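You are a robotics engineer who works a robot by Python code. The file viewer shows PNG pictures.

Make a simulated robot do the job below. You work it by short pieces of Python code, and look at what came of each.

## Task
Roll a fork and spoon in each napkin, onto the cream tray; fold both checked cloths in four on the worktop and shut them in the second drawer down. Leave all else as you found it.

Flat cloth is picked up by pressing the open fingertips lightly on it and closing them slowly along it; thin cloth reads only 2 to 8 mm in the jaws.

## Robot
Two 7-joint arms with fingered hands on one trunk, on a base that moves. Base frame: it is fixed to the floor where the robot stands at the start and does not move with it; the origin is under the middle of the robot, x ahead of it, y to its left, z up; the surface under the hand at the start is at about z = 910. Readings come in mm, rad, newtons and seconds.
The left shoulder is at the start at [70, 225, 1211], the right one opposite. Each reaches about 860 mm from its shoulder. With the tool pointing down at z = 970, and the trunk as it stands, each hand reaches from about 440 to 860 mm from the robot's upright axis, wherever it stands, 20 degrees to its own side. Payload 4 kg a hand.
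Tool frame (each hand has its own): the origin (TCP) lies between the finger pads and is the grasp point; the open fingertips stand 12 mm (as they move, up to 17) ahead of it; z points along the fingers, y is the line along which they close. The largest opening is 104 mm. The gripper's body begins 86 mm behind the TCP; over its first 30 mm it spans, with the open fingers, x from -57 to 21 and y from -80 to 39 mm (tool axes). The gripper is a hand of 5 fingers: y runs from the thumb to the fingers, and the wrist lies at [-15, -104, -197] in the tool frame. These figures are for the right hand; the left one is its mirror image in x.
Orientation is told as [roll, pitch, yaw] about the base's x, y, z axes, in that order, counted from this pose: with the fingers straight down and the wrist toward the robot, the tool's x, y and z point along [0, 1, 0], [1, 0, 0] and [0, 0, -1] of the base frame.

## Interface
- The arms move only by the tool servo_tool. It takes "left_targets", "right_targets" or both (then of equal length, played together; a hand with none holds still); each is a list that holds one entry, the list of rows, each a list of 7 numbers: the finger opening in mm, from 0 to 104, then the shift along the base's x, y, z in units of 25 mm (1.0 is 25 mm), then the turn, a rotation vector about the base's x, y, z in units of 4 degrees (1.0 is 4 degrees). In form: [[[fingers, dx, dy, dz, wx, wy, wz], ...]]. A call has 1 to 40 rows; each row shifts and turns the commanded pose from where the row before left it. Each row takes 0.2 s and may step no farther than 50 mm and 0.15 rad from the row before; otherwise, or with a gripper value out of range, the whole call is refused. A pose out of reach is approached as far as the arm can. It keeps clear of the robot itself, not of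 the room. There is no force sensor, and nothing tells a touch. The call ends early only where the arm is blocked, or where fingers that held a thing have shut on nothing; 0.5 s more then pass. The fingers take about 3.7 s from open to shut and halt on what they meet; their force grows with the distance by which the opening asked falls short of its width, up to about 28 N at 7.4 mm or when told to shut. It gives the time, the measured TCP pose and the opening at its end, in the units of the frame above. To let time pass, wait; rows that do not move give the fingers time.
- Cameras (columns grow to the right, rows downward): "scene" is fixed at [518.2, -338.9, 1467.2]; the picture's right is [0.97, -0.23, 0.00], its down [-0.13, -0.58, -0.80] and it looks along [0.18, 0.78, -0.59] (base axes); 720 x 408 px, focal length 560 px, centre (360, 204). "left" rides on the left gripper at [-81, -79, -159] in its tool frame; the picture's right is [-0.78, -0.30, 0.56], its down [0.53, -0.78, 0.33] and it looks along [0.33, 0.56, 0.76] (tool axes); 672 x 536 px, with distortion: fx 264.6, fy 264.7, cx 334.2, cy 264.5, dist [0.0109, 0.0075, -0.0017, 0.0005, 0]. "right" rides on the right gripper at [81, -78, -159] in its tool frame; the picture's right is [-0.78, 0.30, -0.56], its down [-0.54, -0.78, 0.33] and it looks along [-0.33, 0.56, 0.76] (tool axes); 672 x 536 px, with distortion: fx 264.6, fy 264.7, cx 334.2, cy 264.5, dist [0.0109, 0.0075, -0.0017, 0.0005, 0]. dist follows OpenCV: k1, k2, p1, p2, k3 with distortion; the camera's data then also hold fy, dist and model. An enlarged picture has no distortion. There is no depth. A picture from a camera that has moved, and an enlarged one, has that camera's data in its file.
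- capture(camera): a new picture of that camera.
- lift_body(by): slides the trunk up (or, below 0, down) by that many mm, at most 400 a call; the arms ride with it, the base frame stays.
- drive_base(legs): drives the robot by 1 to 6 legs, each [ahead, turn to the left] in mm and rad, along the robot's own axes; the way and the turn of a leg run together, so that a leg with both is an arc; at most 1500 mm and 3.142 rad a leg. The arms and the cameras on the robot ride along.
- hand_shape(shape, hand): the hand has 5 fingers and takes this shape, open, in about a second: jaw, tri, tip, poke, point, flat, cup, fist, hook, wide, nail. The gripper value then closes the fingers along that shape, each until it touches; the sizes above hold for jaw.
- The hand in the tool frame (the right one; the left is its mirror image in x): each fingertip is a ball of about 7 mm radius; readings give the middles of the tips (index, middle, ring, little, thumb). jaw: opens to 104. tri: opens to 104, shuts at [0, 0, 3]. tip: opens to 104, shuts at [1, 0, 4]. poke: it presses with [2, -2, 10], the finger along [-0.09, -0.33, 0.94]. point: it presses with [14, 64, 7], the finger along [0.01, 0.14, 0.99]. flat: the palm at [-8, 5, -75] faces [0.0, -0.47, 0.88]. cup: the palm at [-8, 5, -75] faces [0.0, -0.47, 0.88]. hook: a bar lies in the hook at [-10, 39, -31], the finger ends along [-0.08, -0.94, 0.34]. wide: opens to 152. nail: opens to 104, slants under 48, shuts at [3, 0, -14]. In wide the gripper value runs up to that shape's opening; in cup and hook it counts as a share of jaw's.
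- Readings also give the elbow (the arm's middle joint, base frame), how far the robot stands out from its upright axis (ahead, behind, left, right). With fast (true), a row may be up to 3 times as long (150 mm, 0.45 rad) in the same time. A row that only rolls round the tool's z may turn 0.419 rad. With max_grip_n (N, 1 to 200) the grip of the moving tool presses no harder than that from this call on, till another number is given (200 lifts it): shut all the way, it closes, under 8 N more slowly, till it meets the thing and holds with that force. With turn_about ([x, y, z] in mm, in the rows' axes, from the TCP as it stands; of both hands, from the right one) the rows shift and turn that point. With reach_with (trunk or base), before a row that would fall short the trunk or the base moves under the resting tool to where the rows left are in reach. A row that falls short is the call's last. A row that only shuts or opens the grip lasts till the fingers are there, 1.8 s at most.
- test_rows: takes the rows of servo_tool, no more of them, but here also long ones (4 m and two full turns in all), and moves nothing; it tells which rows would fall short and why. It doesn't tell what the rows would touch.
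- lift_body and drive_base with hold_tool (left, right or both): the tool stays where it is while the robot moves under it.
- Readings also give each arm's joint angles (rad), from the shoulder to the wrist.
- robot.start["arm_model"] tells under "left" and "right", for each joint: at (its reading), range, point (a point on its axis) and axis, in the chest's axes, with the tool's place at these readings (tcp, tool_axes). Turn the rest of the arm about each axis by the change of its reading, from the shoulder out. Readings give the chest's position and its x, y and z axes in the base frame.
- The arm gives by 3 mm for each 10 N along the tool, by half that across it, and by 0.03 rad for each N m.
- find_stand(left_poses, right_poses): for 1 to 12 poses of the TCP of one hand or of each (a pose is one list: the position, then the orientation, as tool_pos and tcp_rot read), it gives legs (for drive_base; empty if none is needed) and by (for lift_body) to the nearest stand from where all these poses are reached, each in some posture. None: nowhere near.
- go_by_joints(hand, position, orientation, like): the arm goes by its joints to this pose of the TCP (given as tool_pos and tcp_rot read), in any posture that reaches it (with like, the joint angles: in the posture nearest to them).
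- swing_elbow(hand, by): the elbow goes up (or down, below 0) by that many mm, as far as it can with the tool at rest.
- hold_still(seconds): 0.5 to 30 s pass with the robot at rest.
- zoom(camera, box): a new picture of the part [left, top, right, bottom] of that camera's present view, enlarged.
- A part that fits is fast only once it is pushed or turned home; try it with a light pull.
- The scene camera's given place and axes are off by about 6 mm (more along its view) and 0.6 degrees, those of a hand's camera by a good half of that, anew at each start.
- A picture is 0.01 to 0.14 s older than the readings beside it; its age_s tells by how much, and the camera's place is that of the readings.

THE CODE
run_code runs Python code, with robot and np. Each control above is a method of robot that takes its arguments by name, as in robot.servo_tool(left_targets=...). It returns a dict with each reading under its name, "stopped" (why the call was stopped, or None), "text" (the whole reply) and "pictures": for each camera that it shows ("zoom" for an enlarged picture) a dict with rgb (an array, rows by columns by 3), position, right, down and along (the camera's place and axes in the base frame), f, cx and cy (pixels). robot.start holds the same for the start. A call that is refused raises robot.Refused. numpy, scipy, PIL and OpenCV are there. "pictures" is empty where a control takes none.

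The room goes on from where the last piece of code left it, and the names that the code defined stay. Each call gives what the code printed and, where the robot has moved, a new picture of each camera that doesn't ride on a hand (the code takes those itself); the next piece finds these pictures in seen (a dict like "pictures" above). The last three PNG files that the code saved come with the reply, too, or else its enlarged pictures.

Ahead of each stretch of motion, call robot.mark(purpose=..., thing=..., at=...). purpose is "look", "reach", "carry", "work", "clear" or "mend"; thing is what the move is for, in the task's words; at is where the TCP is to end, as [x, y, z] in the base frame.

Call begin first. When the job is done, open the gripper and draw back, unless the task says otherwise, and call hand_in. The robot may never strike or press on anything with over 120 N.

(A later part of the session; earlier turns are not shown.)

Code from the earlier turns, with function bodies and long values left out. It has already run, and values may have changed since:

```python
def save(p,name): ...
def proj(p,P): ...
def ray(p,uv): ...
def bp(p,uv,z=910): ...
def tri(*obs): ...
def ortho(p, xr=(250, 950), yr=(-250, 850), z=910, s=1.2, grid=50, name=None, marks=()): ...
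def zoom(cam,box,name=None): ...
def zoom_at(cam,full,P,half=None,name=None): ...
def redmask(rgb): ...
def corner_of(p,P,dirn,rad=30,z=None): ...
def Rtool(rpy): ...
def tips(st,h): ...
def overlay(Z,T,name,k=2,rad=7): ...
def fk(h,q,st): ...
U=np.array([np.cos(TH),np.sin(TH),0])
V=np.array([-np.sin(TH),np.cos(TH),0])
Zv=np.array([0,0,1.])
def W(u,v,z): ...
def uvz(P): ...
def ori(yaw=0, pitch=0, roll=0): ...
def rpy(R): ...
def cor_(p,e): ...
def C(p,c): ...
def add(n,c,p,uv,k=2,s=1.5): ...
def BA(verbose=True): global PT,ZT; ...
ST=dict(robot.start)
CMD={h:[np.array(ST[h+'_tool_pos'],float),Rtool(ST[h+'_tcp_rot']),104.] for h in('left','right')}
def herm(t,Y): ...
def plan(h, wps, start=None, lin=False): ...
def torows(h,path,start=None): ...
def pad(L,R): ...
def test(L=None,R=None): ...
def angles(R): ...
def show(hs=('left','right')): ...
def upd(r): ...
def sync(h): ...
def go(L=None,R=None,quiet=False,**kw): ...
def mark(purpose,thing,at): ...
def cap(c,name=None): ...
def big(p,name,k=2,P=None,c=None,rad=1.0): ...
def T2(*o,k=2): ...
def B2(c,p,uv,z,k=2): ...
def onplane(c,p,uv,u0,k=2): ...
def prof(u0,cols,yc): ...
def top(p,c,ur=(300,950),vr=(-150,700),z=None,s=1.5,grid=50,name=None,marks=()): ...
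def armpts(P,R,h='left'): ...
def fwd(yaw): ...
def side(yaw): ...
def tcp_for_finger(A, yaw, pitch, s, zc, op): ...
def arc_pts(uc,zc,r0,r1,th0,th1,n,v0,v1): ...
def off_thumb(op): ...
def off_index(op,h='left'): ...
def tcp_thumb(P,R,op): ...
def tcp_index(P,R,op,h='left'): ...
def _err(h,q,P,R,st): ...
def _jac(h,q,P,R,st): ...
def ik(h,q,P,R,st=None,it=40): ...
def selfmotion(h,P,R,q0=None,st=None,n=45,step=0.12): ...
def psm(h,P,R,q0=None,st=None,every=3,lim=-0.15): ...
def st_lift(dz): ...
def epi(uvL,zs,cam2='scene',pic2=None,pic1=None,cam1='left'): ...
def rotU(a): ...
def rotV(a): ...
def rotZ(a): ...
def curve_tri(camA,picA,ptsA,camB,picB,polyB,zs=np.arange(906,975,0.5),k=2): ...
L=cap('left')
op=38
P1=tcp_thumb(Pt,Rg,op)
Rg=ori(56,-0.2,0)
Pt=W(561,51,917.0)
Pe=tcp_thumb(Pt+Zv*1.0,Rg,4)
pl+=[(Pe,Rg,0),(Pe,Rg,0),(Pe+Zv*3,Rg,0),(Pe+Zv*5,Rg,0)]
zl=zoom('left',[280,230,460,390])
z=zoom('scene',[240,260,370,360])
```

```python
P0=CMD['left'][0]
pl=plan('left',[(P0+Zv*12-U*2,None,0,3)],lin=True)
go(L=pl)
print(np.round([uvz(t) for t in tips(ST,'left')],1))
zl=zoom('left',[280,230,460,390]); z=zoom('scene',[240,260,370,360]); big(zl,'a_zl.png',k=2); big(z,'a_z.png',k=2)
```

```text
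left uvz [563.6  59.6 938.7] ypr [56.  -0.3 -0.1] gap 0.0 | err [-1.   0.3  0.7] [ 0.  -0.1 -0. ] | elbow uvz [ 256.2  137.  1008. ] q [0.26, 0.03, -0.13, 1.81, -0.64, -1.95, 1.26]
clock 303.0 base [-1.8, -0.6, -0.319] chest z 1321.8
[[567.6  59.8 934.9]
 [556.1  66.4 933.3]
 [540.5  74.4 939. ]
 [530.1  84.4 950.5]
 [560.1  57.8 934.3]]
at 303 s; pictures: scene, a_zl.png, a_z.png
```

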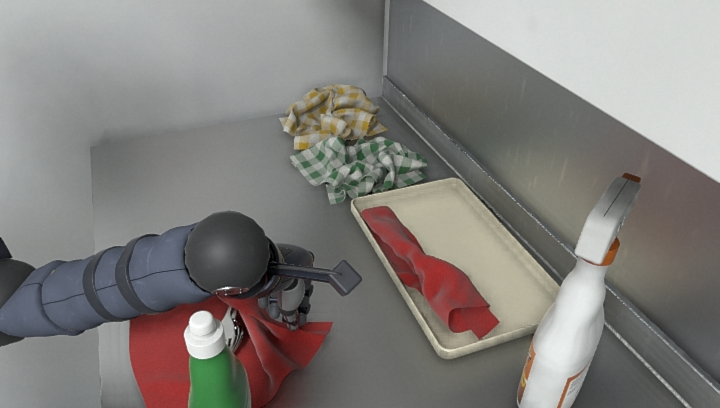

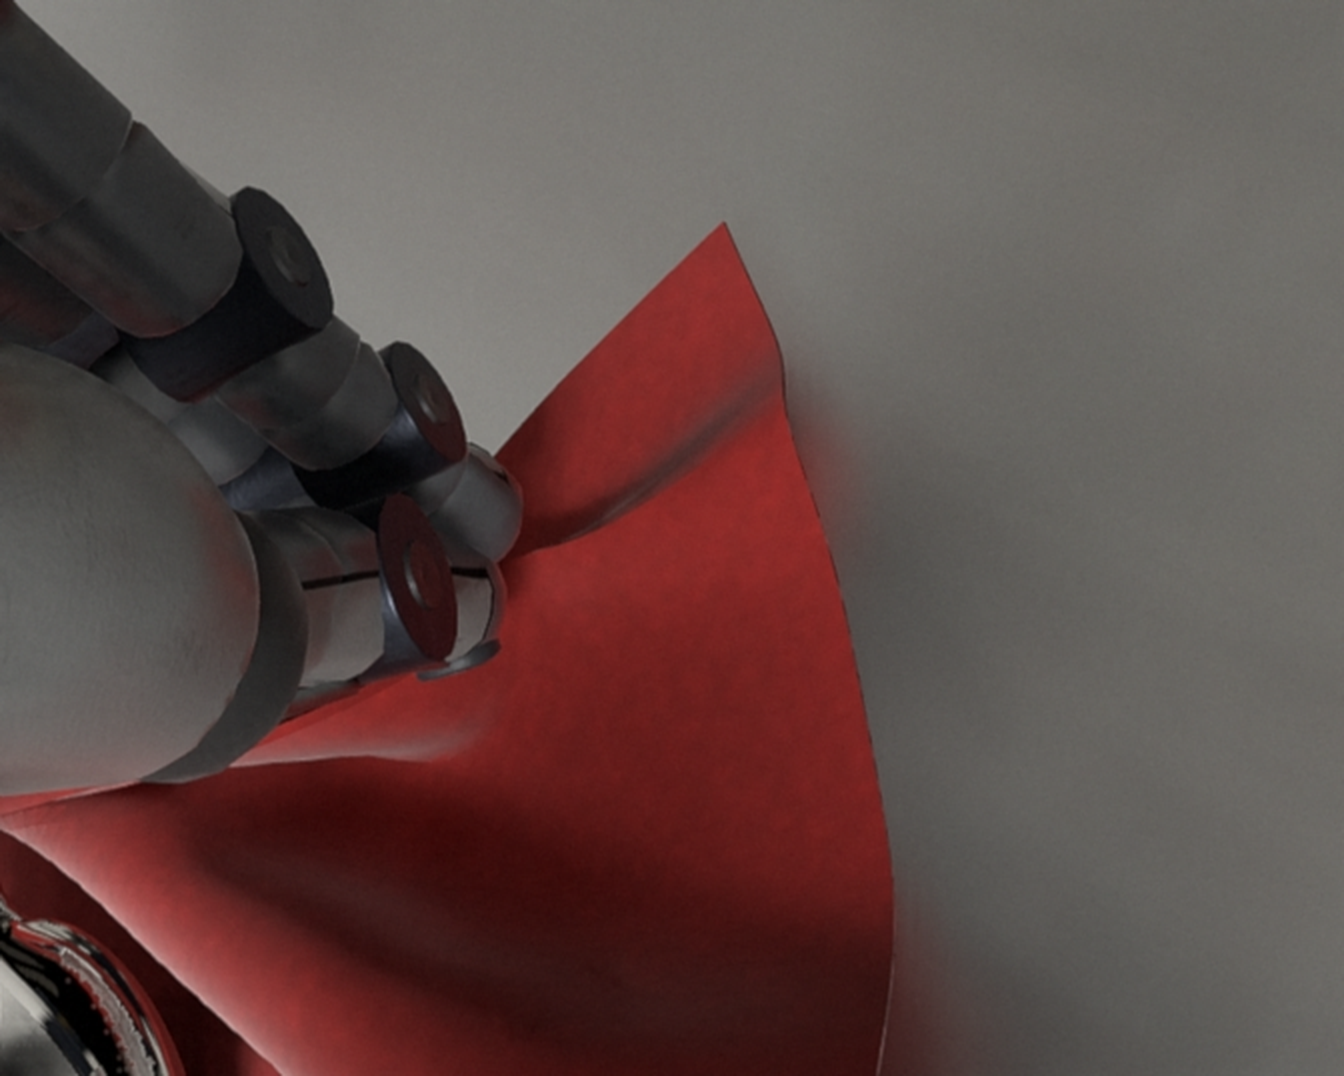

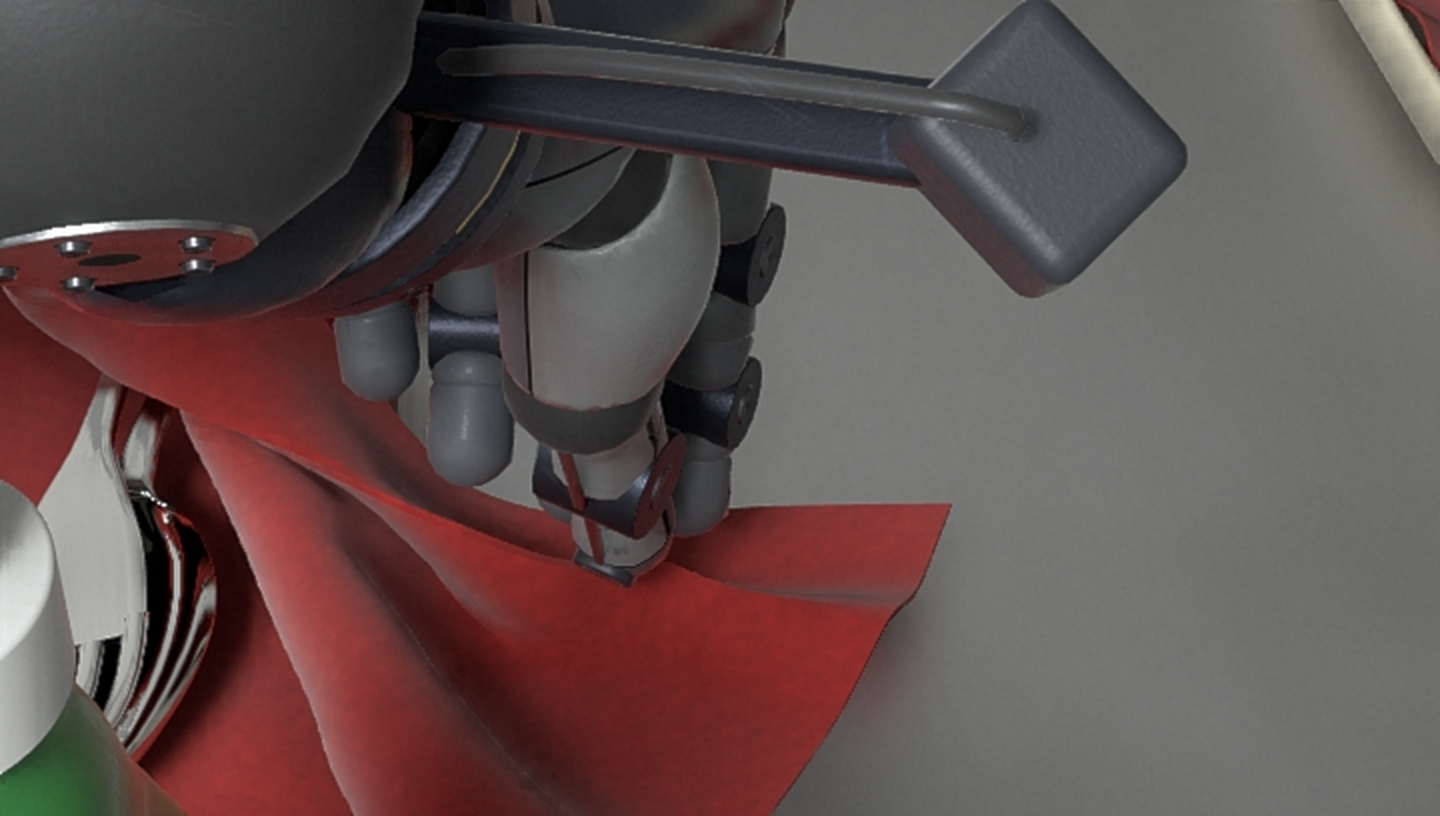

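```python
L=cap('left'); big(L,'a_left.png',k=2)
top(L,'left',(440,660),(-60,160),z=914,s=4.5,grid=20,name='a_top.png')
top(z,'scene',(440,660),(-60,160),z=914,s=4.5,grid=20,name='a_top2.png')
print('corner',T2(('left',zl,(725,222)),('scene',z,(951,504))))
```

```text
corner (array([612.4,  56.5, 920.5]), array([0.3, 0.3]))
at 304 s; pictures: a_left.png, a_top.png, a_top2.png
```

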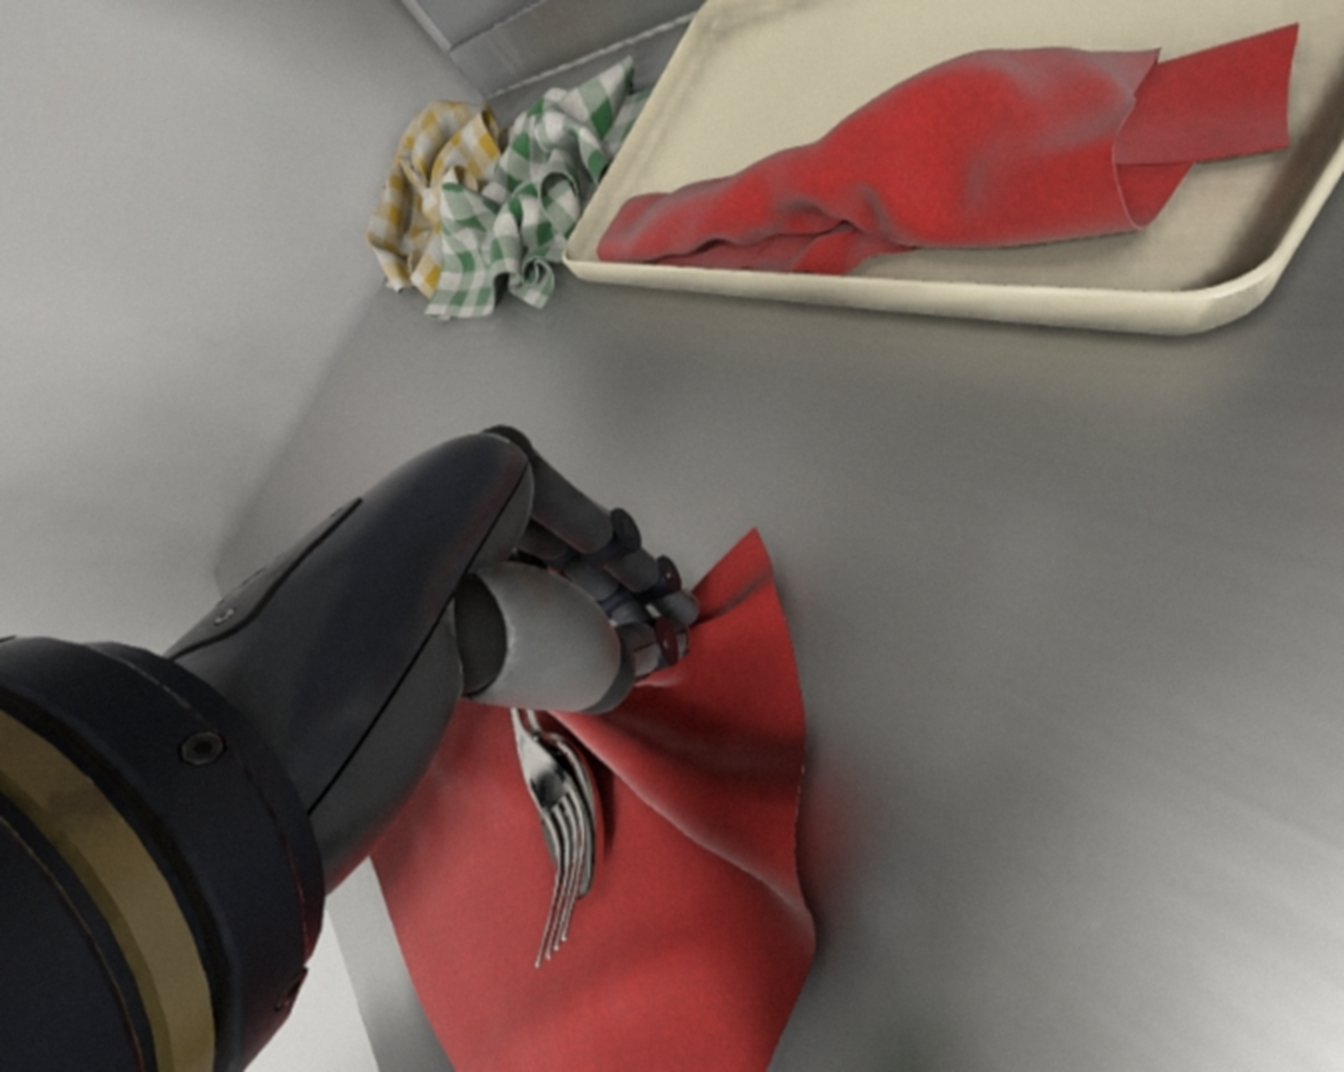

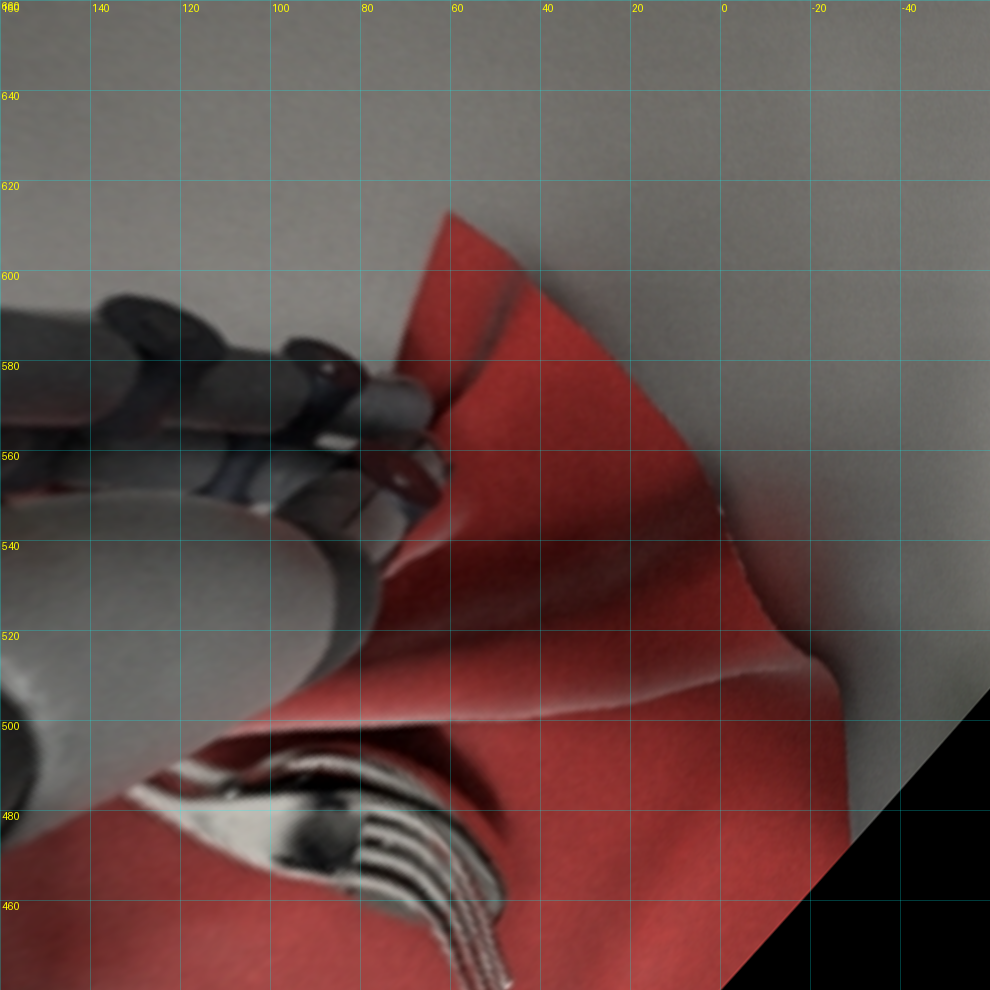

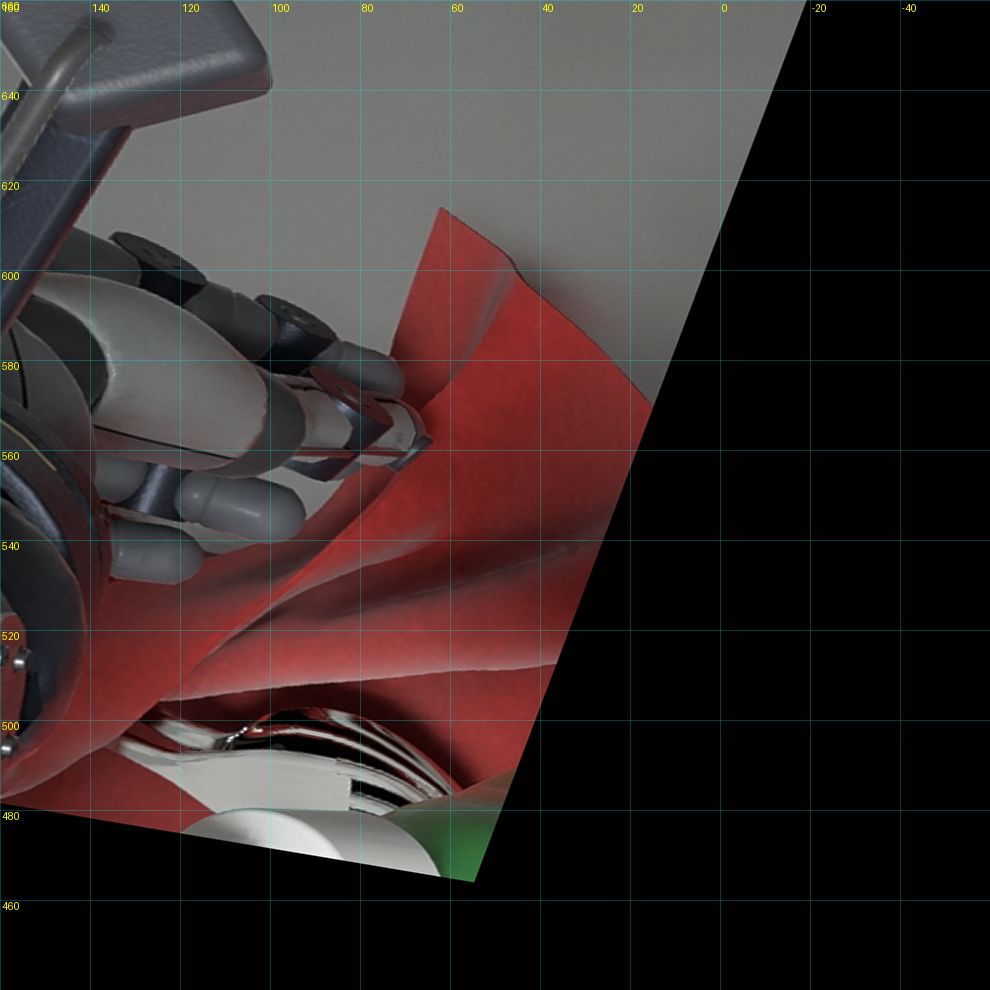

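```python
Rg=ori(32,-0.6,0); op=40
Pt=W(541,27,917.0)
P1=tcp_thumb(Pt,Rg,op); print(uvz(P1+Rg@off_index(op)),armpts(P1,Rg,'left'))
mark('mend','napkin (right): far right corner, pinch anew',P1)
pl=plan('left',[(W(566,52,948),ori(44,-0.5,0),20,4),(P1+Zv*22,Rg,op,4),(P1,None,op,4)])
go(L=pl)
print(np.round([uvz(t) for t in tips(ST,'left')],1),ST['left_fingertips'])
zl=zoom('left',[280,230,460,390]); z=zoom('scene',[200,250,370,400]); big(zl,'a_zl.png',k=2); big(z,'a_z.png',k=2)
```

```text
[590.8  51.1 916.5] {'wrist': array([ 466.8,   -1.7, 1116.2]), 'cam': array([ 540.1,  -69.1, 1078.5])}
left uvz [563.3  41.7 922.6] ypr [32.  -0.8 -0.1] gap 40.0 | err [-1.4 -0.1  2.3] [ 0.  -0.2 -0. ] | elbow uvz [ 240.2  178.3 1001. ] q [0.16, 0.13, -0.19, 1.89, -0.46, -1.74, 1.05]
clock 306.3 base [-1.8, -0.6, -0.319] chest z 1321.2
[[589.   50.6 919.4]
 [580.5  65.4 919.6]
 [571.3  80.  922.4]
 [566.2  92.9 935.2]
 [539.   27.1 919. ]] [[-6.1, 26.5, 3.6], [10.9, 27.1, 3.4], [28.2, 27.1, 0.5], [41.8, 29.8, -12.3], [0.5, -28.4, 3.2]]
at 306 s; pictures: scene, a_zl.png, a_z.png
```

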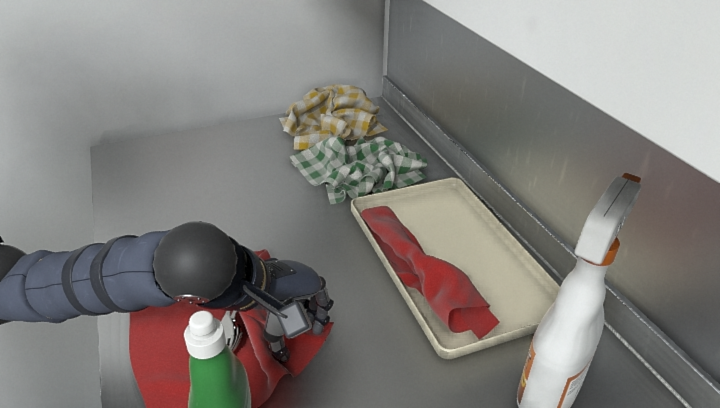

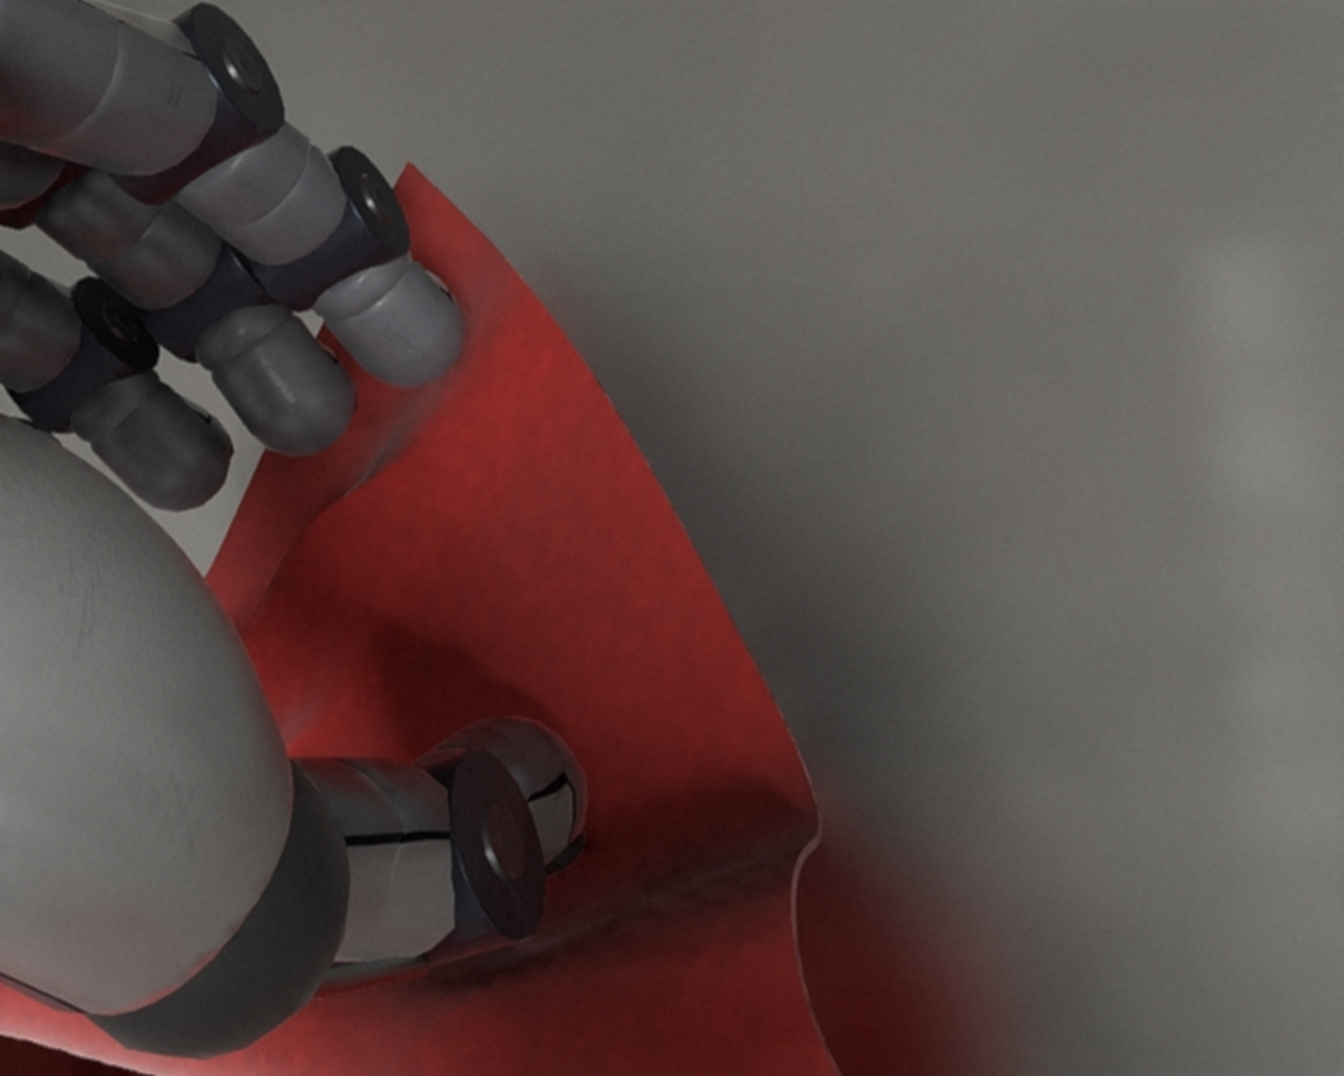

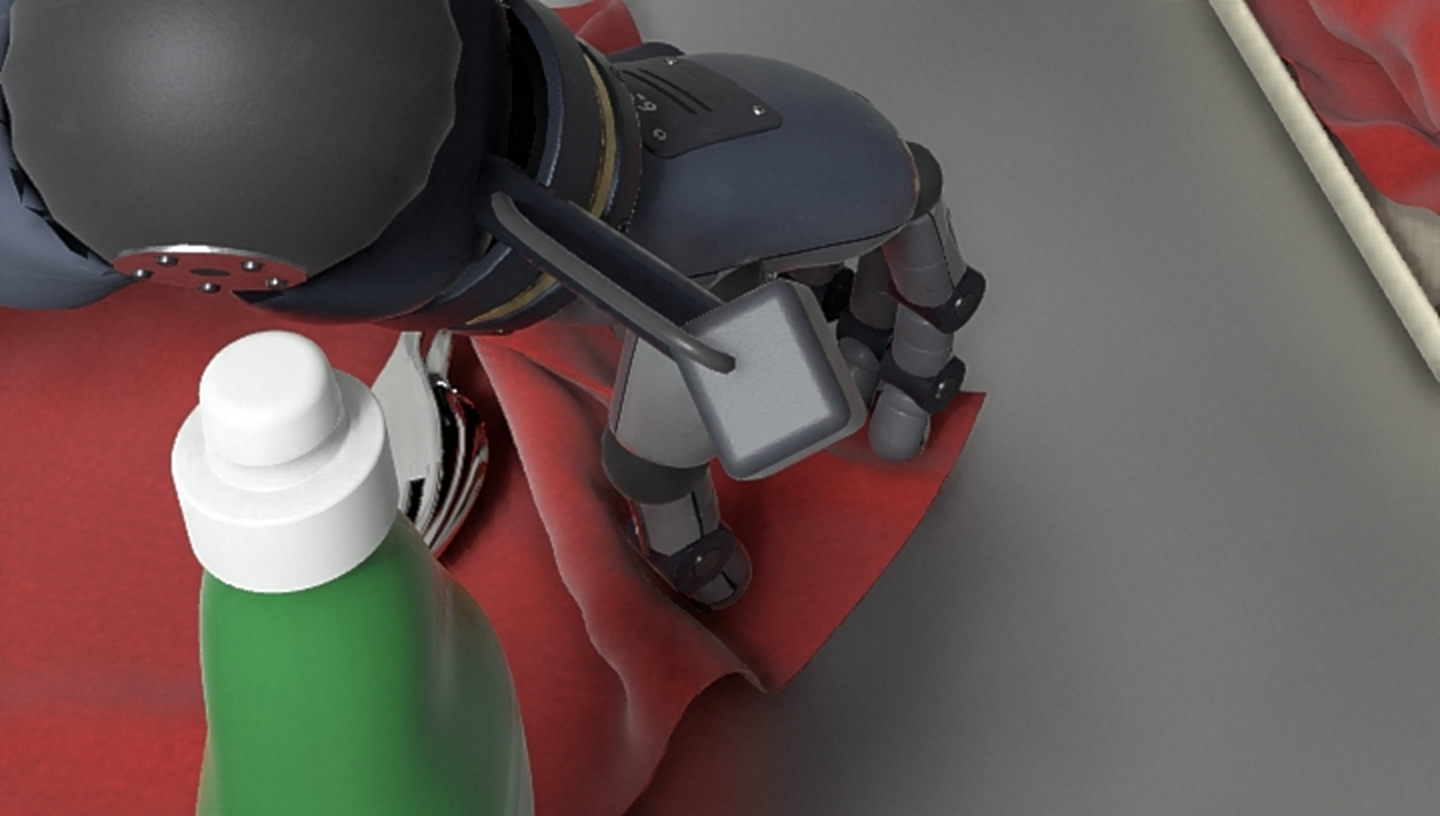

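```python
Rg=ori(32,0.1,0); Pt=W(541,27,917.3)
pl=[(tcp_thumb(Pt,Rg,40),Rg,40)]
for o,dz in ((36,0),(32,0),(28,0),(24,0),(20,0),(16,0),(12,0.2),(8,0.5)):
    pl.append((tcp_thumb(Pt+Zv*dz+fwd(32)*(40-o)*0.0,Rg,o),Rg,o))
Pe=tcp_thumb(Pt+Zv*1.2,Rg,5)
pl+=[(Pe,Rg,0),(Pe,Rg,0),(Pe+Zv*2,Rg,0)]
go(L=pl,max_grip_n=12)
print(np.round([uvz(t) for t in tips(ST,'left')],1),ST['left_fingertips'])
zl=zoom('left',[280,230,460,390]); z=zoom('scene',[200,250,370,400]); big(zl,'a_zl.png',k=2); big(z,'a_z.png',k=2)
```

```text
left uvz [549.2  32.4 924. ] ypr [32.  -0.1  0. ] gap 10.3 | err [-0.7 -0.1  0.5] [ 0.1 -0.2 -0. ] | elbow uvz [ 238.4  179.5 1001. ] q [0.15, 0.13, -0.23, 1.92, -0.45, -1.78, 1.08]
clock 309.2 base [-1.8, -0.6, -0.319] chest z 1321.8
[[562.2  33.6 921.7]
 [552.7  47.7 921. ]
 [542.2  61.4 924. ]
 [537.   74.4 935.8]
 [548.   30.6 923. ]] [[-5.9, 11.6, 2.3], [11.1, 11.1, 3.0], [28.3, 9.4, 0.0], [42.1, 11.9, -11.8], [-0.9, -2.0, 1.0]]
at 309 s; pictures: scene, a_zl.png, a_z.png
```

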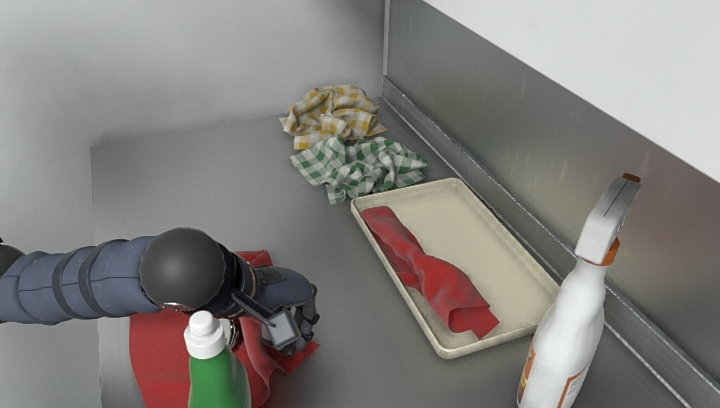

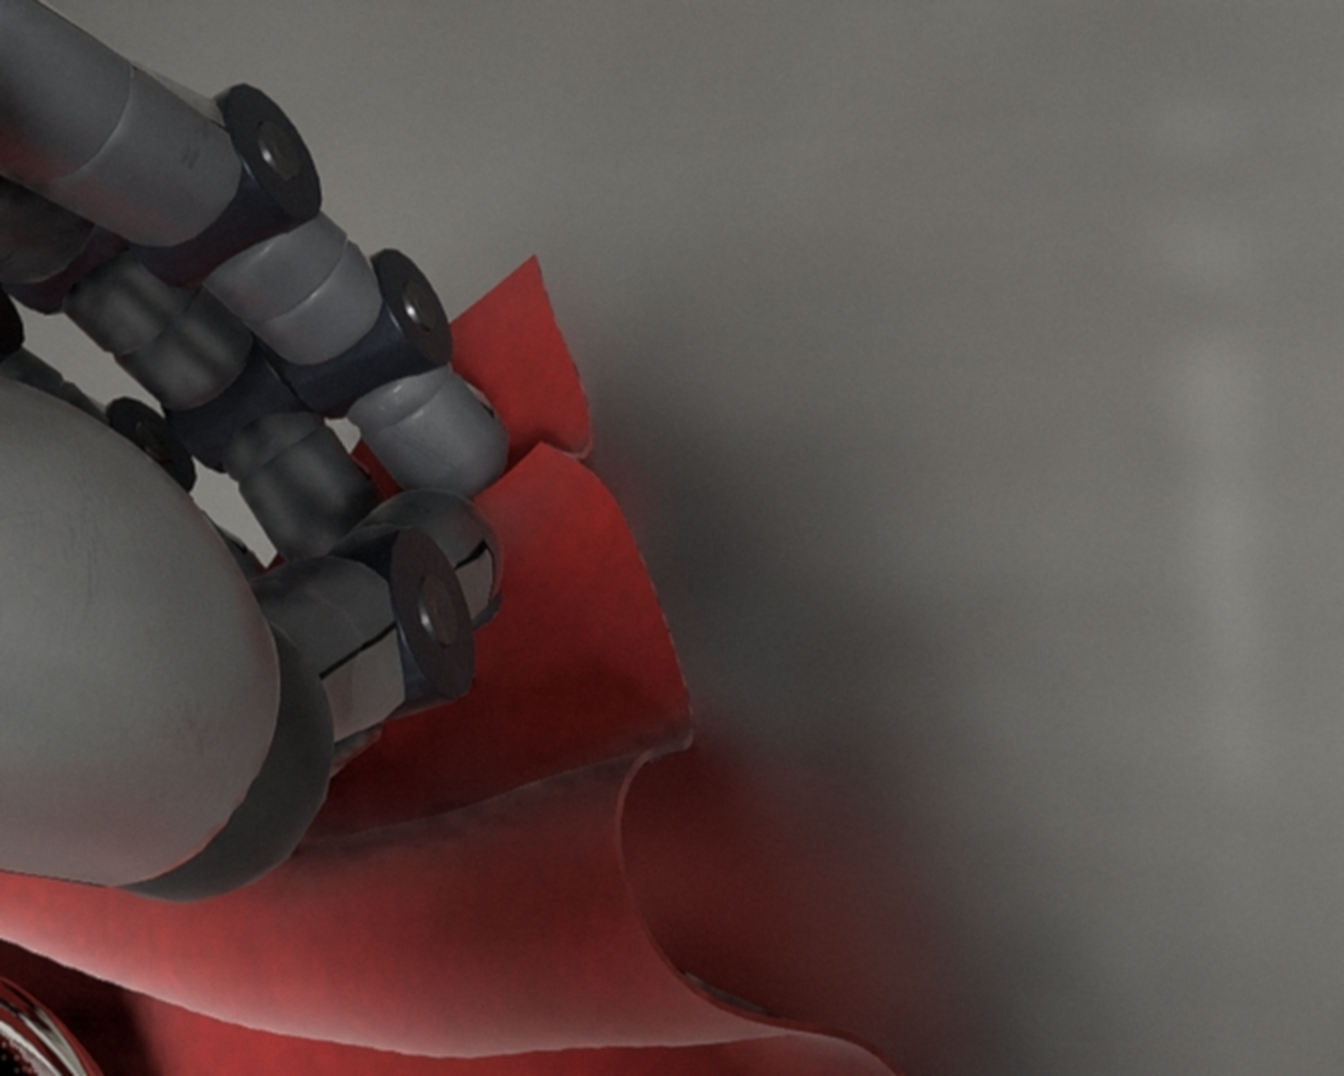

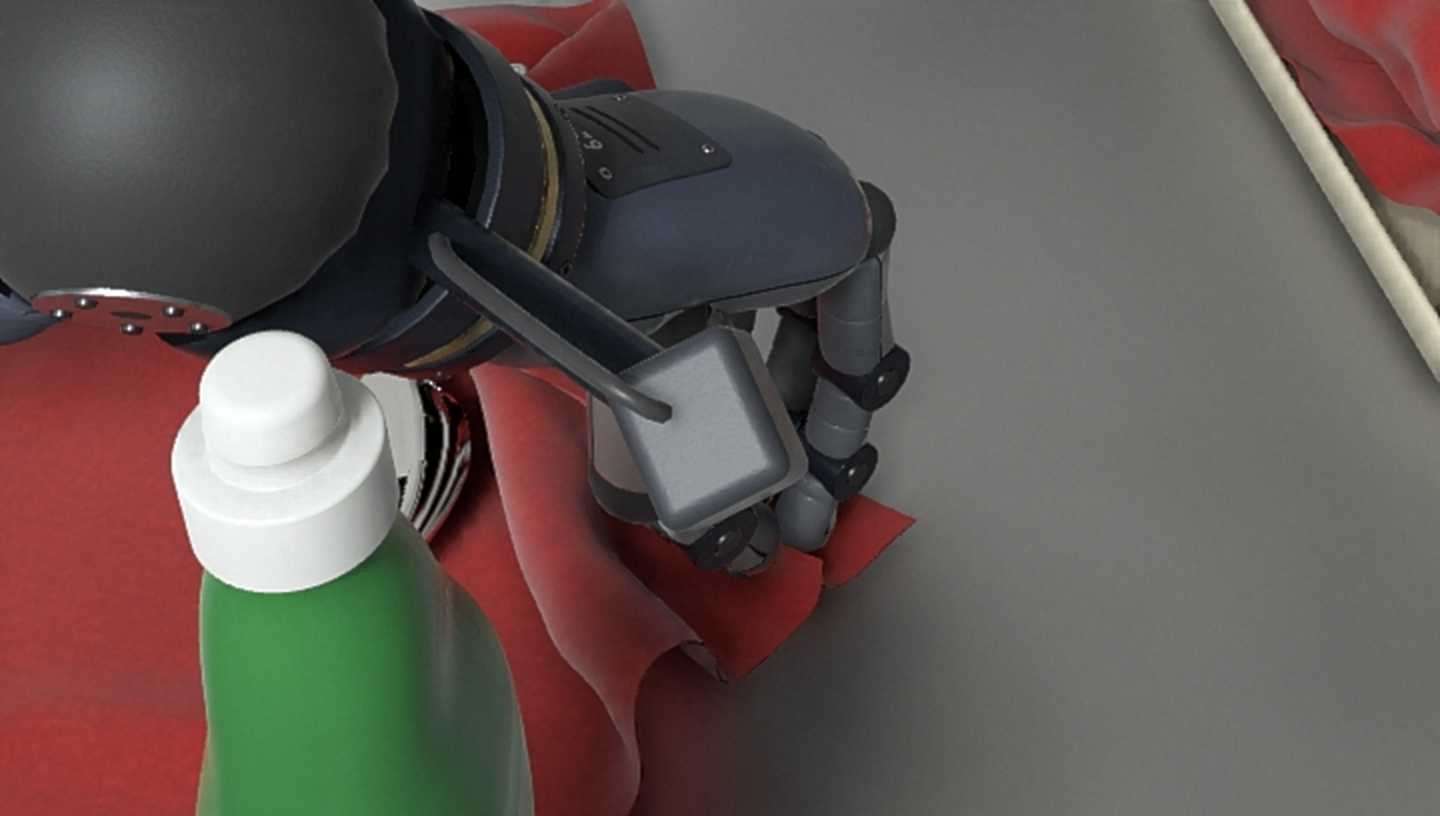

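```python
P0=CMD['left'][0]
pl=plan('left',[(P0+Zv*22+V*5,ori(26,0,0),0,4)])
go(L=pl)
print(np.round([uvz(t) for t in tips(ST,'left')],1),ST['left_fingertips'])
zl=zoom('left',[280,230,460,390]); z=zoom('scene',[200,250,370,400]); big(zl,'a_zl.png',k=2); big(z,'a_z.png',k=2)
```

```text
left uvz [549.3  37.9 946. ] ypr [26.1 -0.1  0. ] gap 2.3 | err [-0.6  0.3  0.5] [ 0.1 -0.1  0.1] | elbow uvz [ 244.   191.9 1003. ] q [0.15, 0.17, -0.22, 2.0, -0.39, -1.79, 0.98]
clock 311.6 base [-1.8, -0.6, -0.319] chest z 1321.8
[[560.5  35.7 941.8]
 [550.9  50.  942.4]
 [541.   64.8 945.8]
 [535.6  78.7 957.2]
 [547.7  36.4 944.8]] [[-6.9, 9.1, 4.2], [10.2, 6.8, 3.6], [27.8, 4.4, 0.2], [42.7, 5.7, -11.2], [-0.6, -2.0, 1.2]]
at 312 s; pictures: scene, a_zl.png, a_z.png
```

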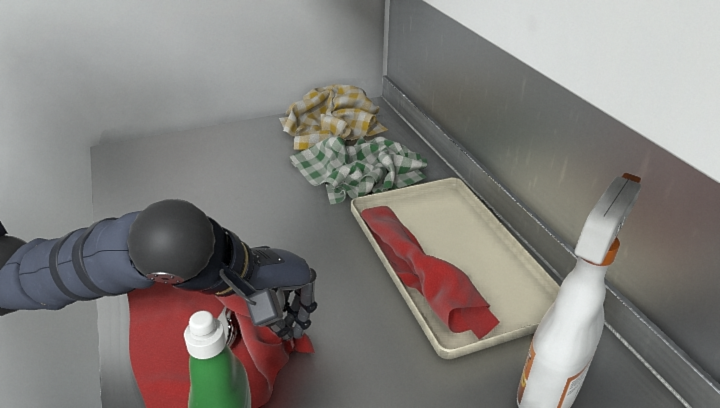

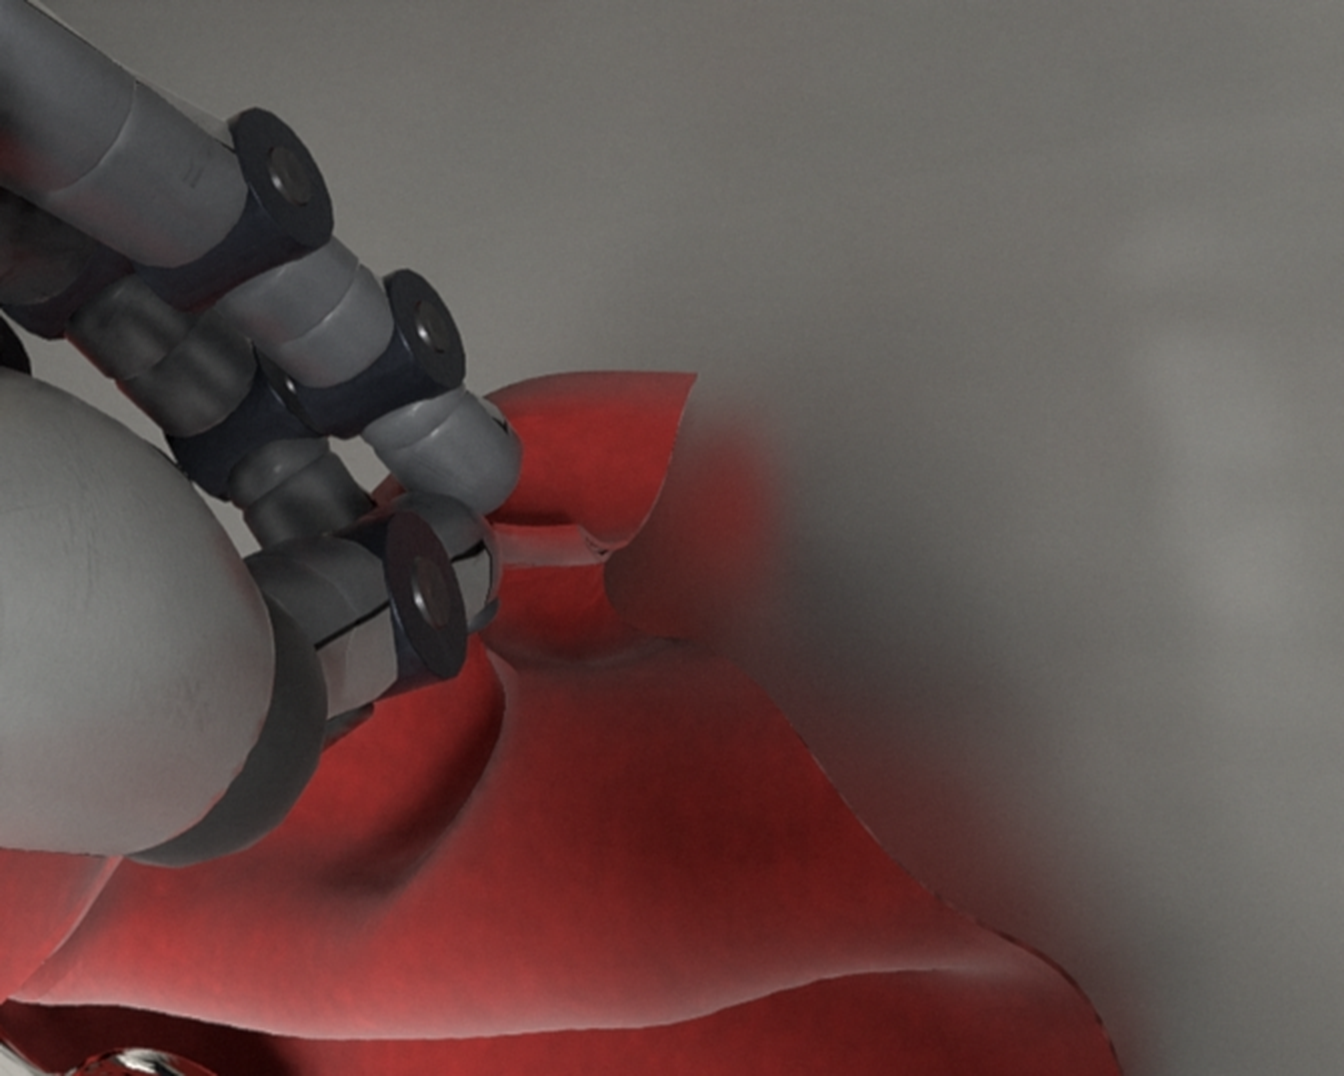

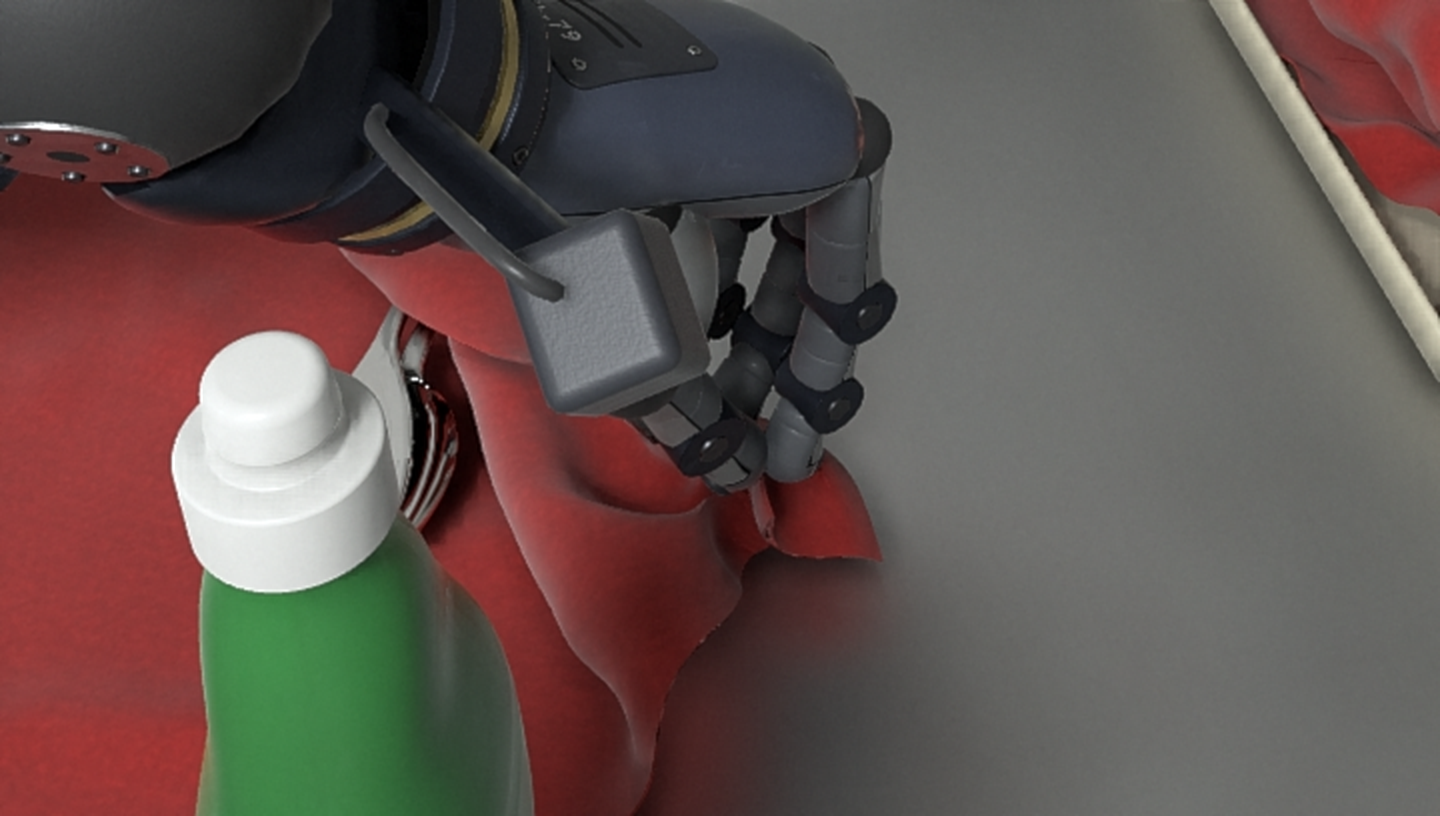

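```python
mark('work','napkin (right): turn the far right corner over the heads',W(452,45,952))
pl=plan('left',[(W(548,48,985),ori(14,0,0),0,3),(W(528,54,1002),ori(-10,0,0),0,4),(W(490,54,992),ori(-24,-3,0),0,4)])
print([np.round(armpts(p[0],p[1],'left')['cam']) for p in pl])
go(L=pl)
L=cap('left'); z=zoom('scene',[150,230,370,408])
big(L,'a_left.png',k=2); big(z,'a_z.png',k=2)
top(L,'left',(340,640),(-80,300),z=922,s=2.8,grid=20,name='a_top.png')
```

```text
[array([ 511.,  -66., 1113.]), array([ 502.,  -58., 1131.]), array([ 492.,  -49., 1144.]), array([ 480.,  -42., 1150.]), array([ 465.,  -32., 1156.]), array([ 450.,  -22., 1160.]), array([ 437.,  -12., 1161.]), array([ 421.,   -4., 1159.]), array([ 402.,    5., 1154.]), array([ 385.,   12., 1149.]), array([ 378.,   15., 1147.])]
left uvz [489.5  54.5 993.2] ypr [-24.1  -3.1  -0.2] gap 1.8 | err [-0.5  0.5  1.2] [-0.2 -0.  -0.1] | elbow uvz [ 210.9  313.  1026. ] q [-0.11, 0.47, -0.03, 2.38, 0.28, -1.52, 0.37]
clock 314.5 base [-1.8, -0.6, -0.319] chest z 1321.4
at 315 s; pictures: scene, a_left.png, a_z.png, a_top.png
```

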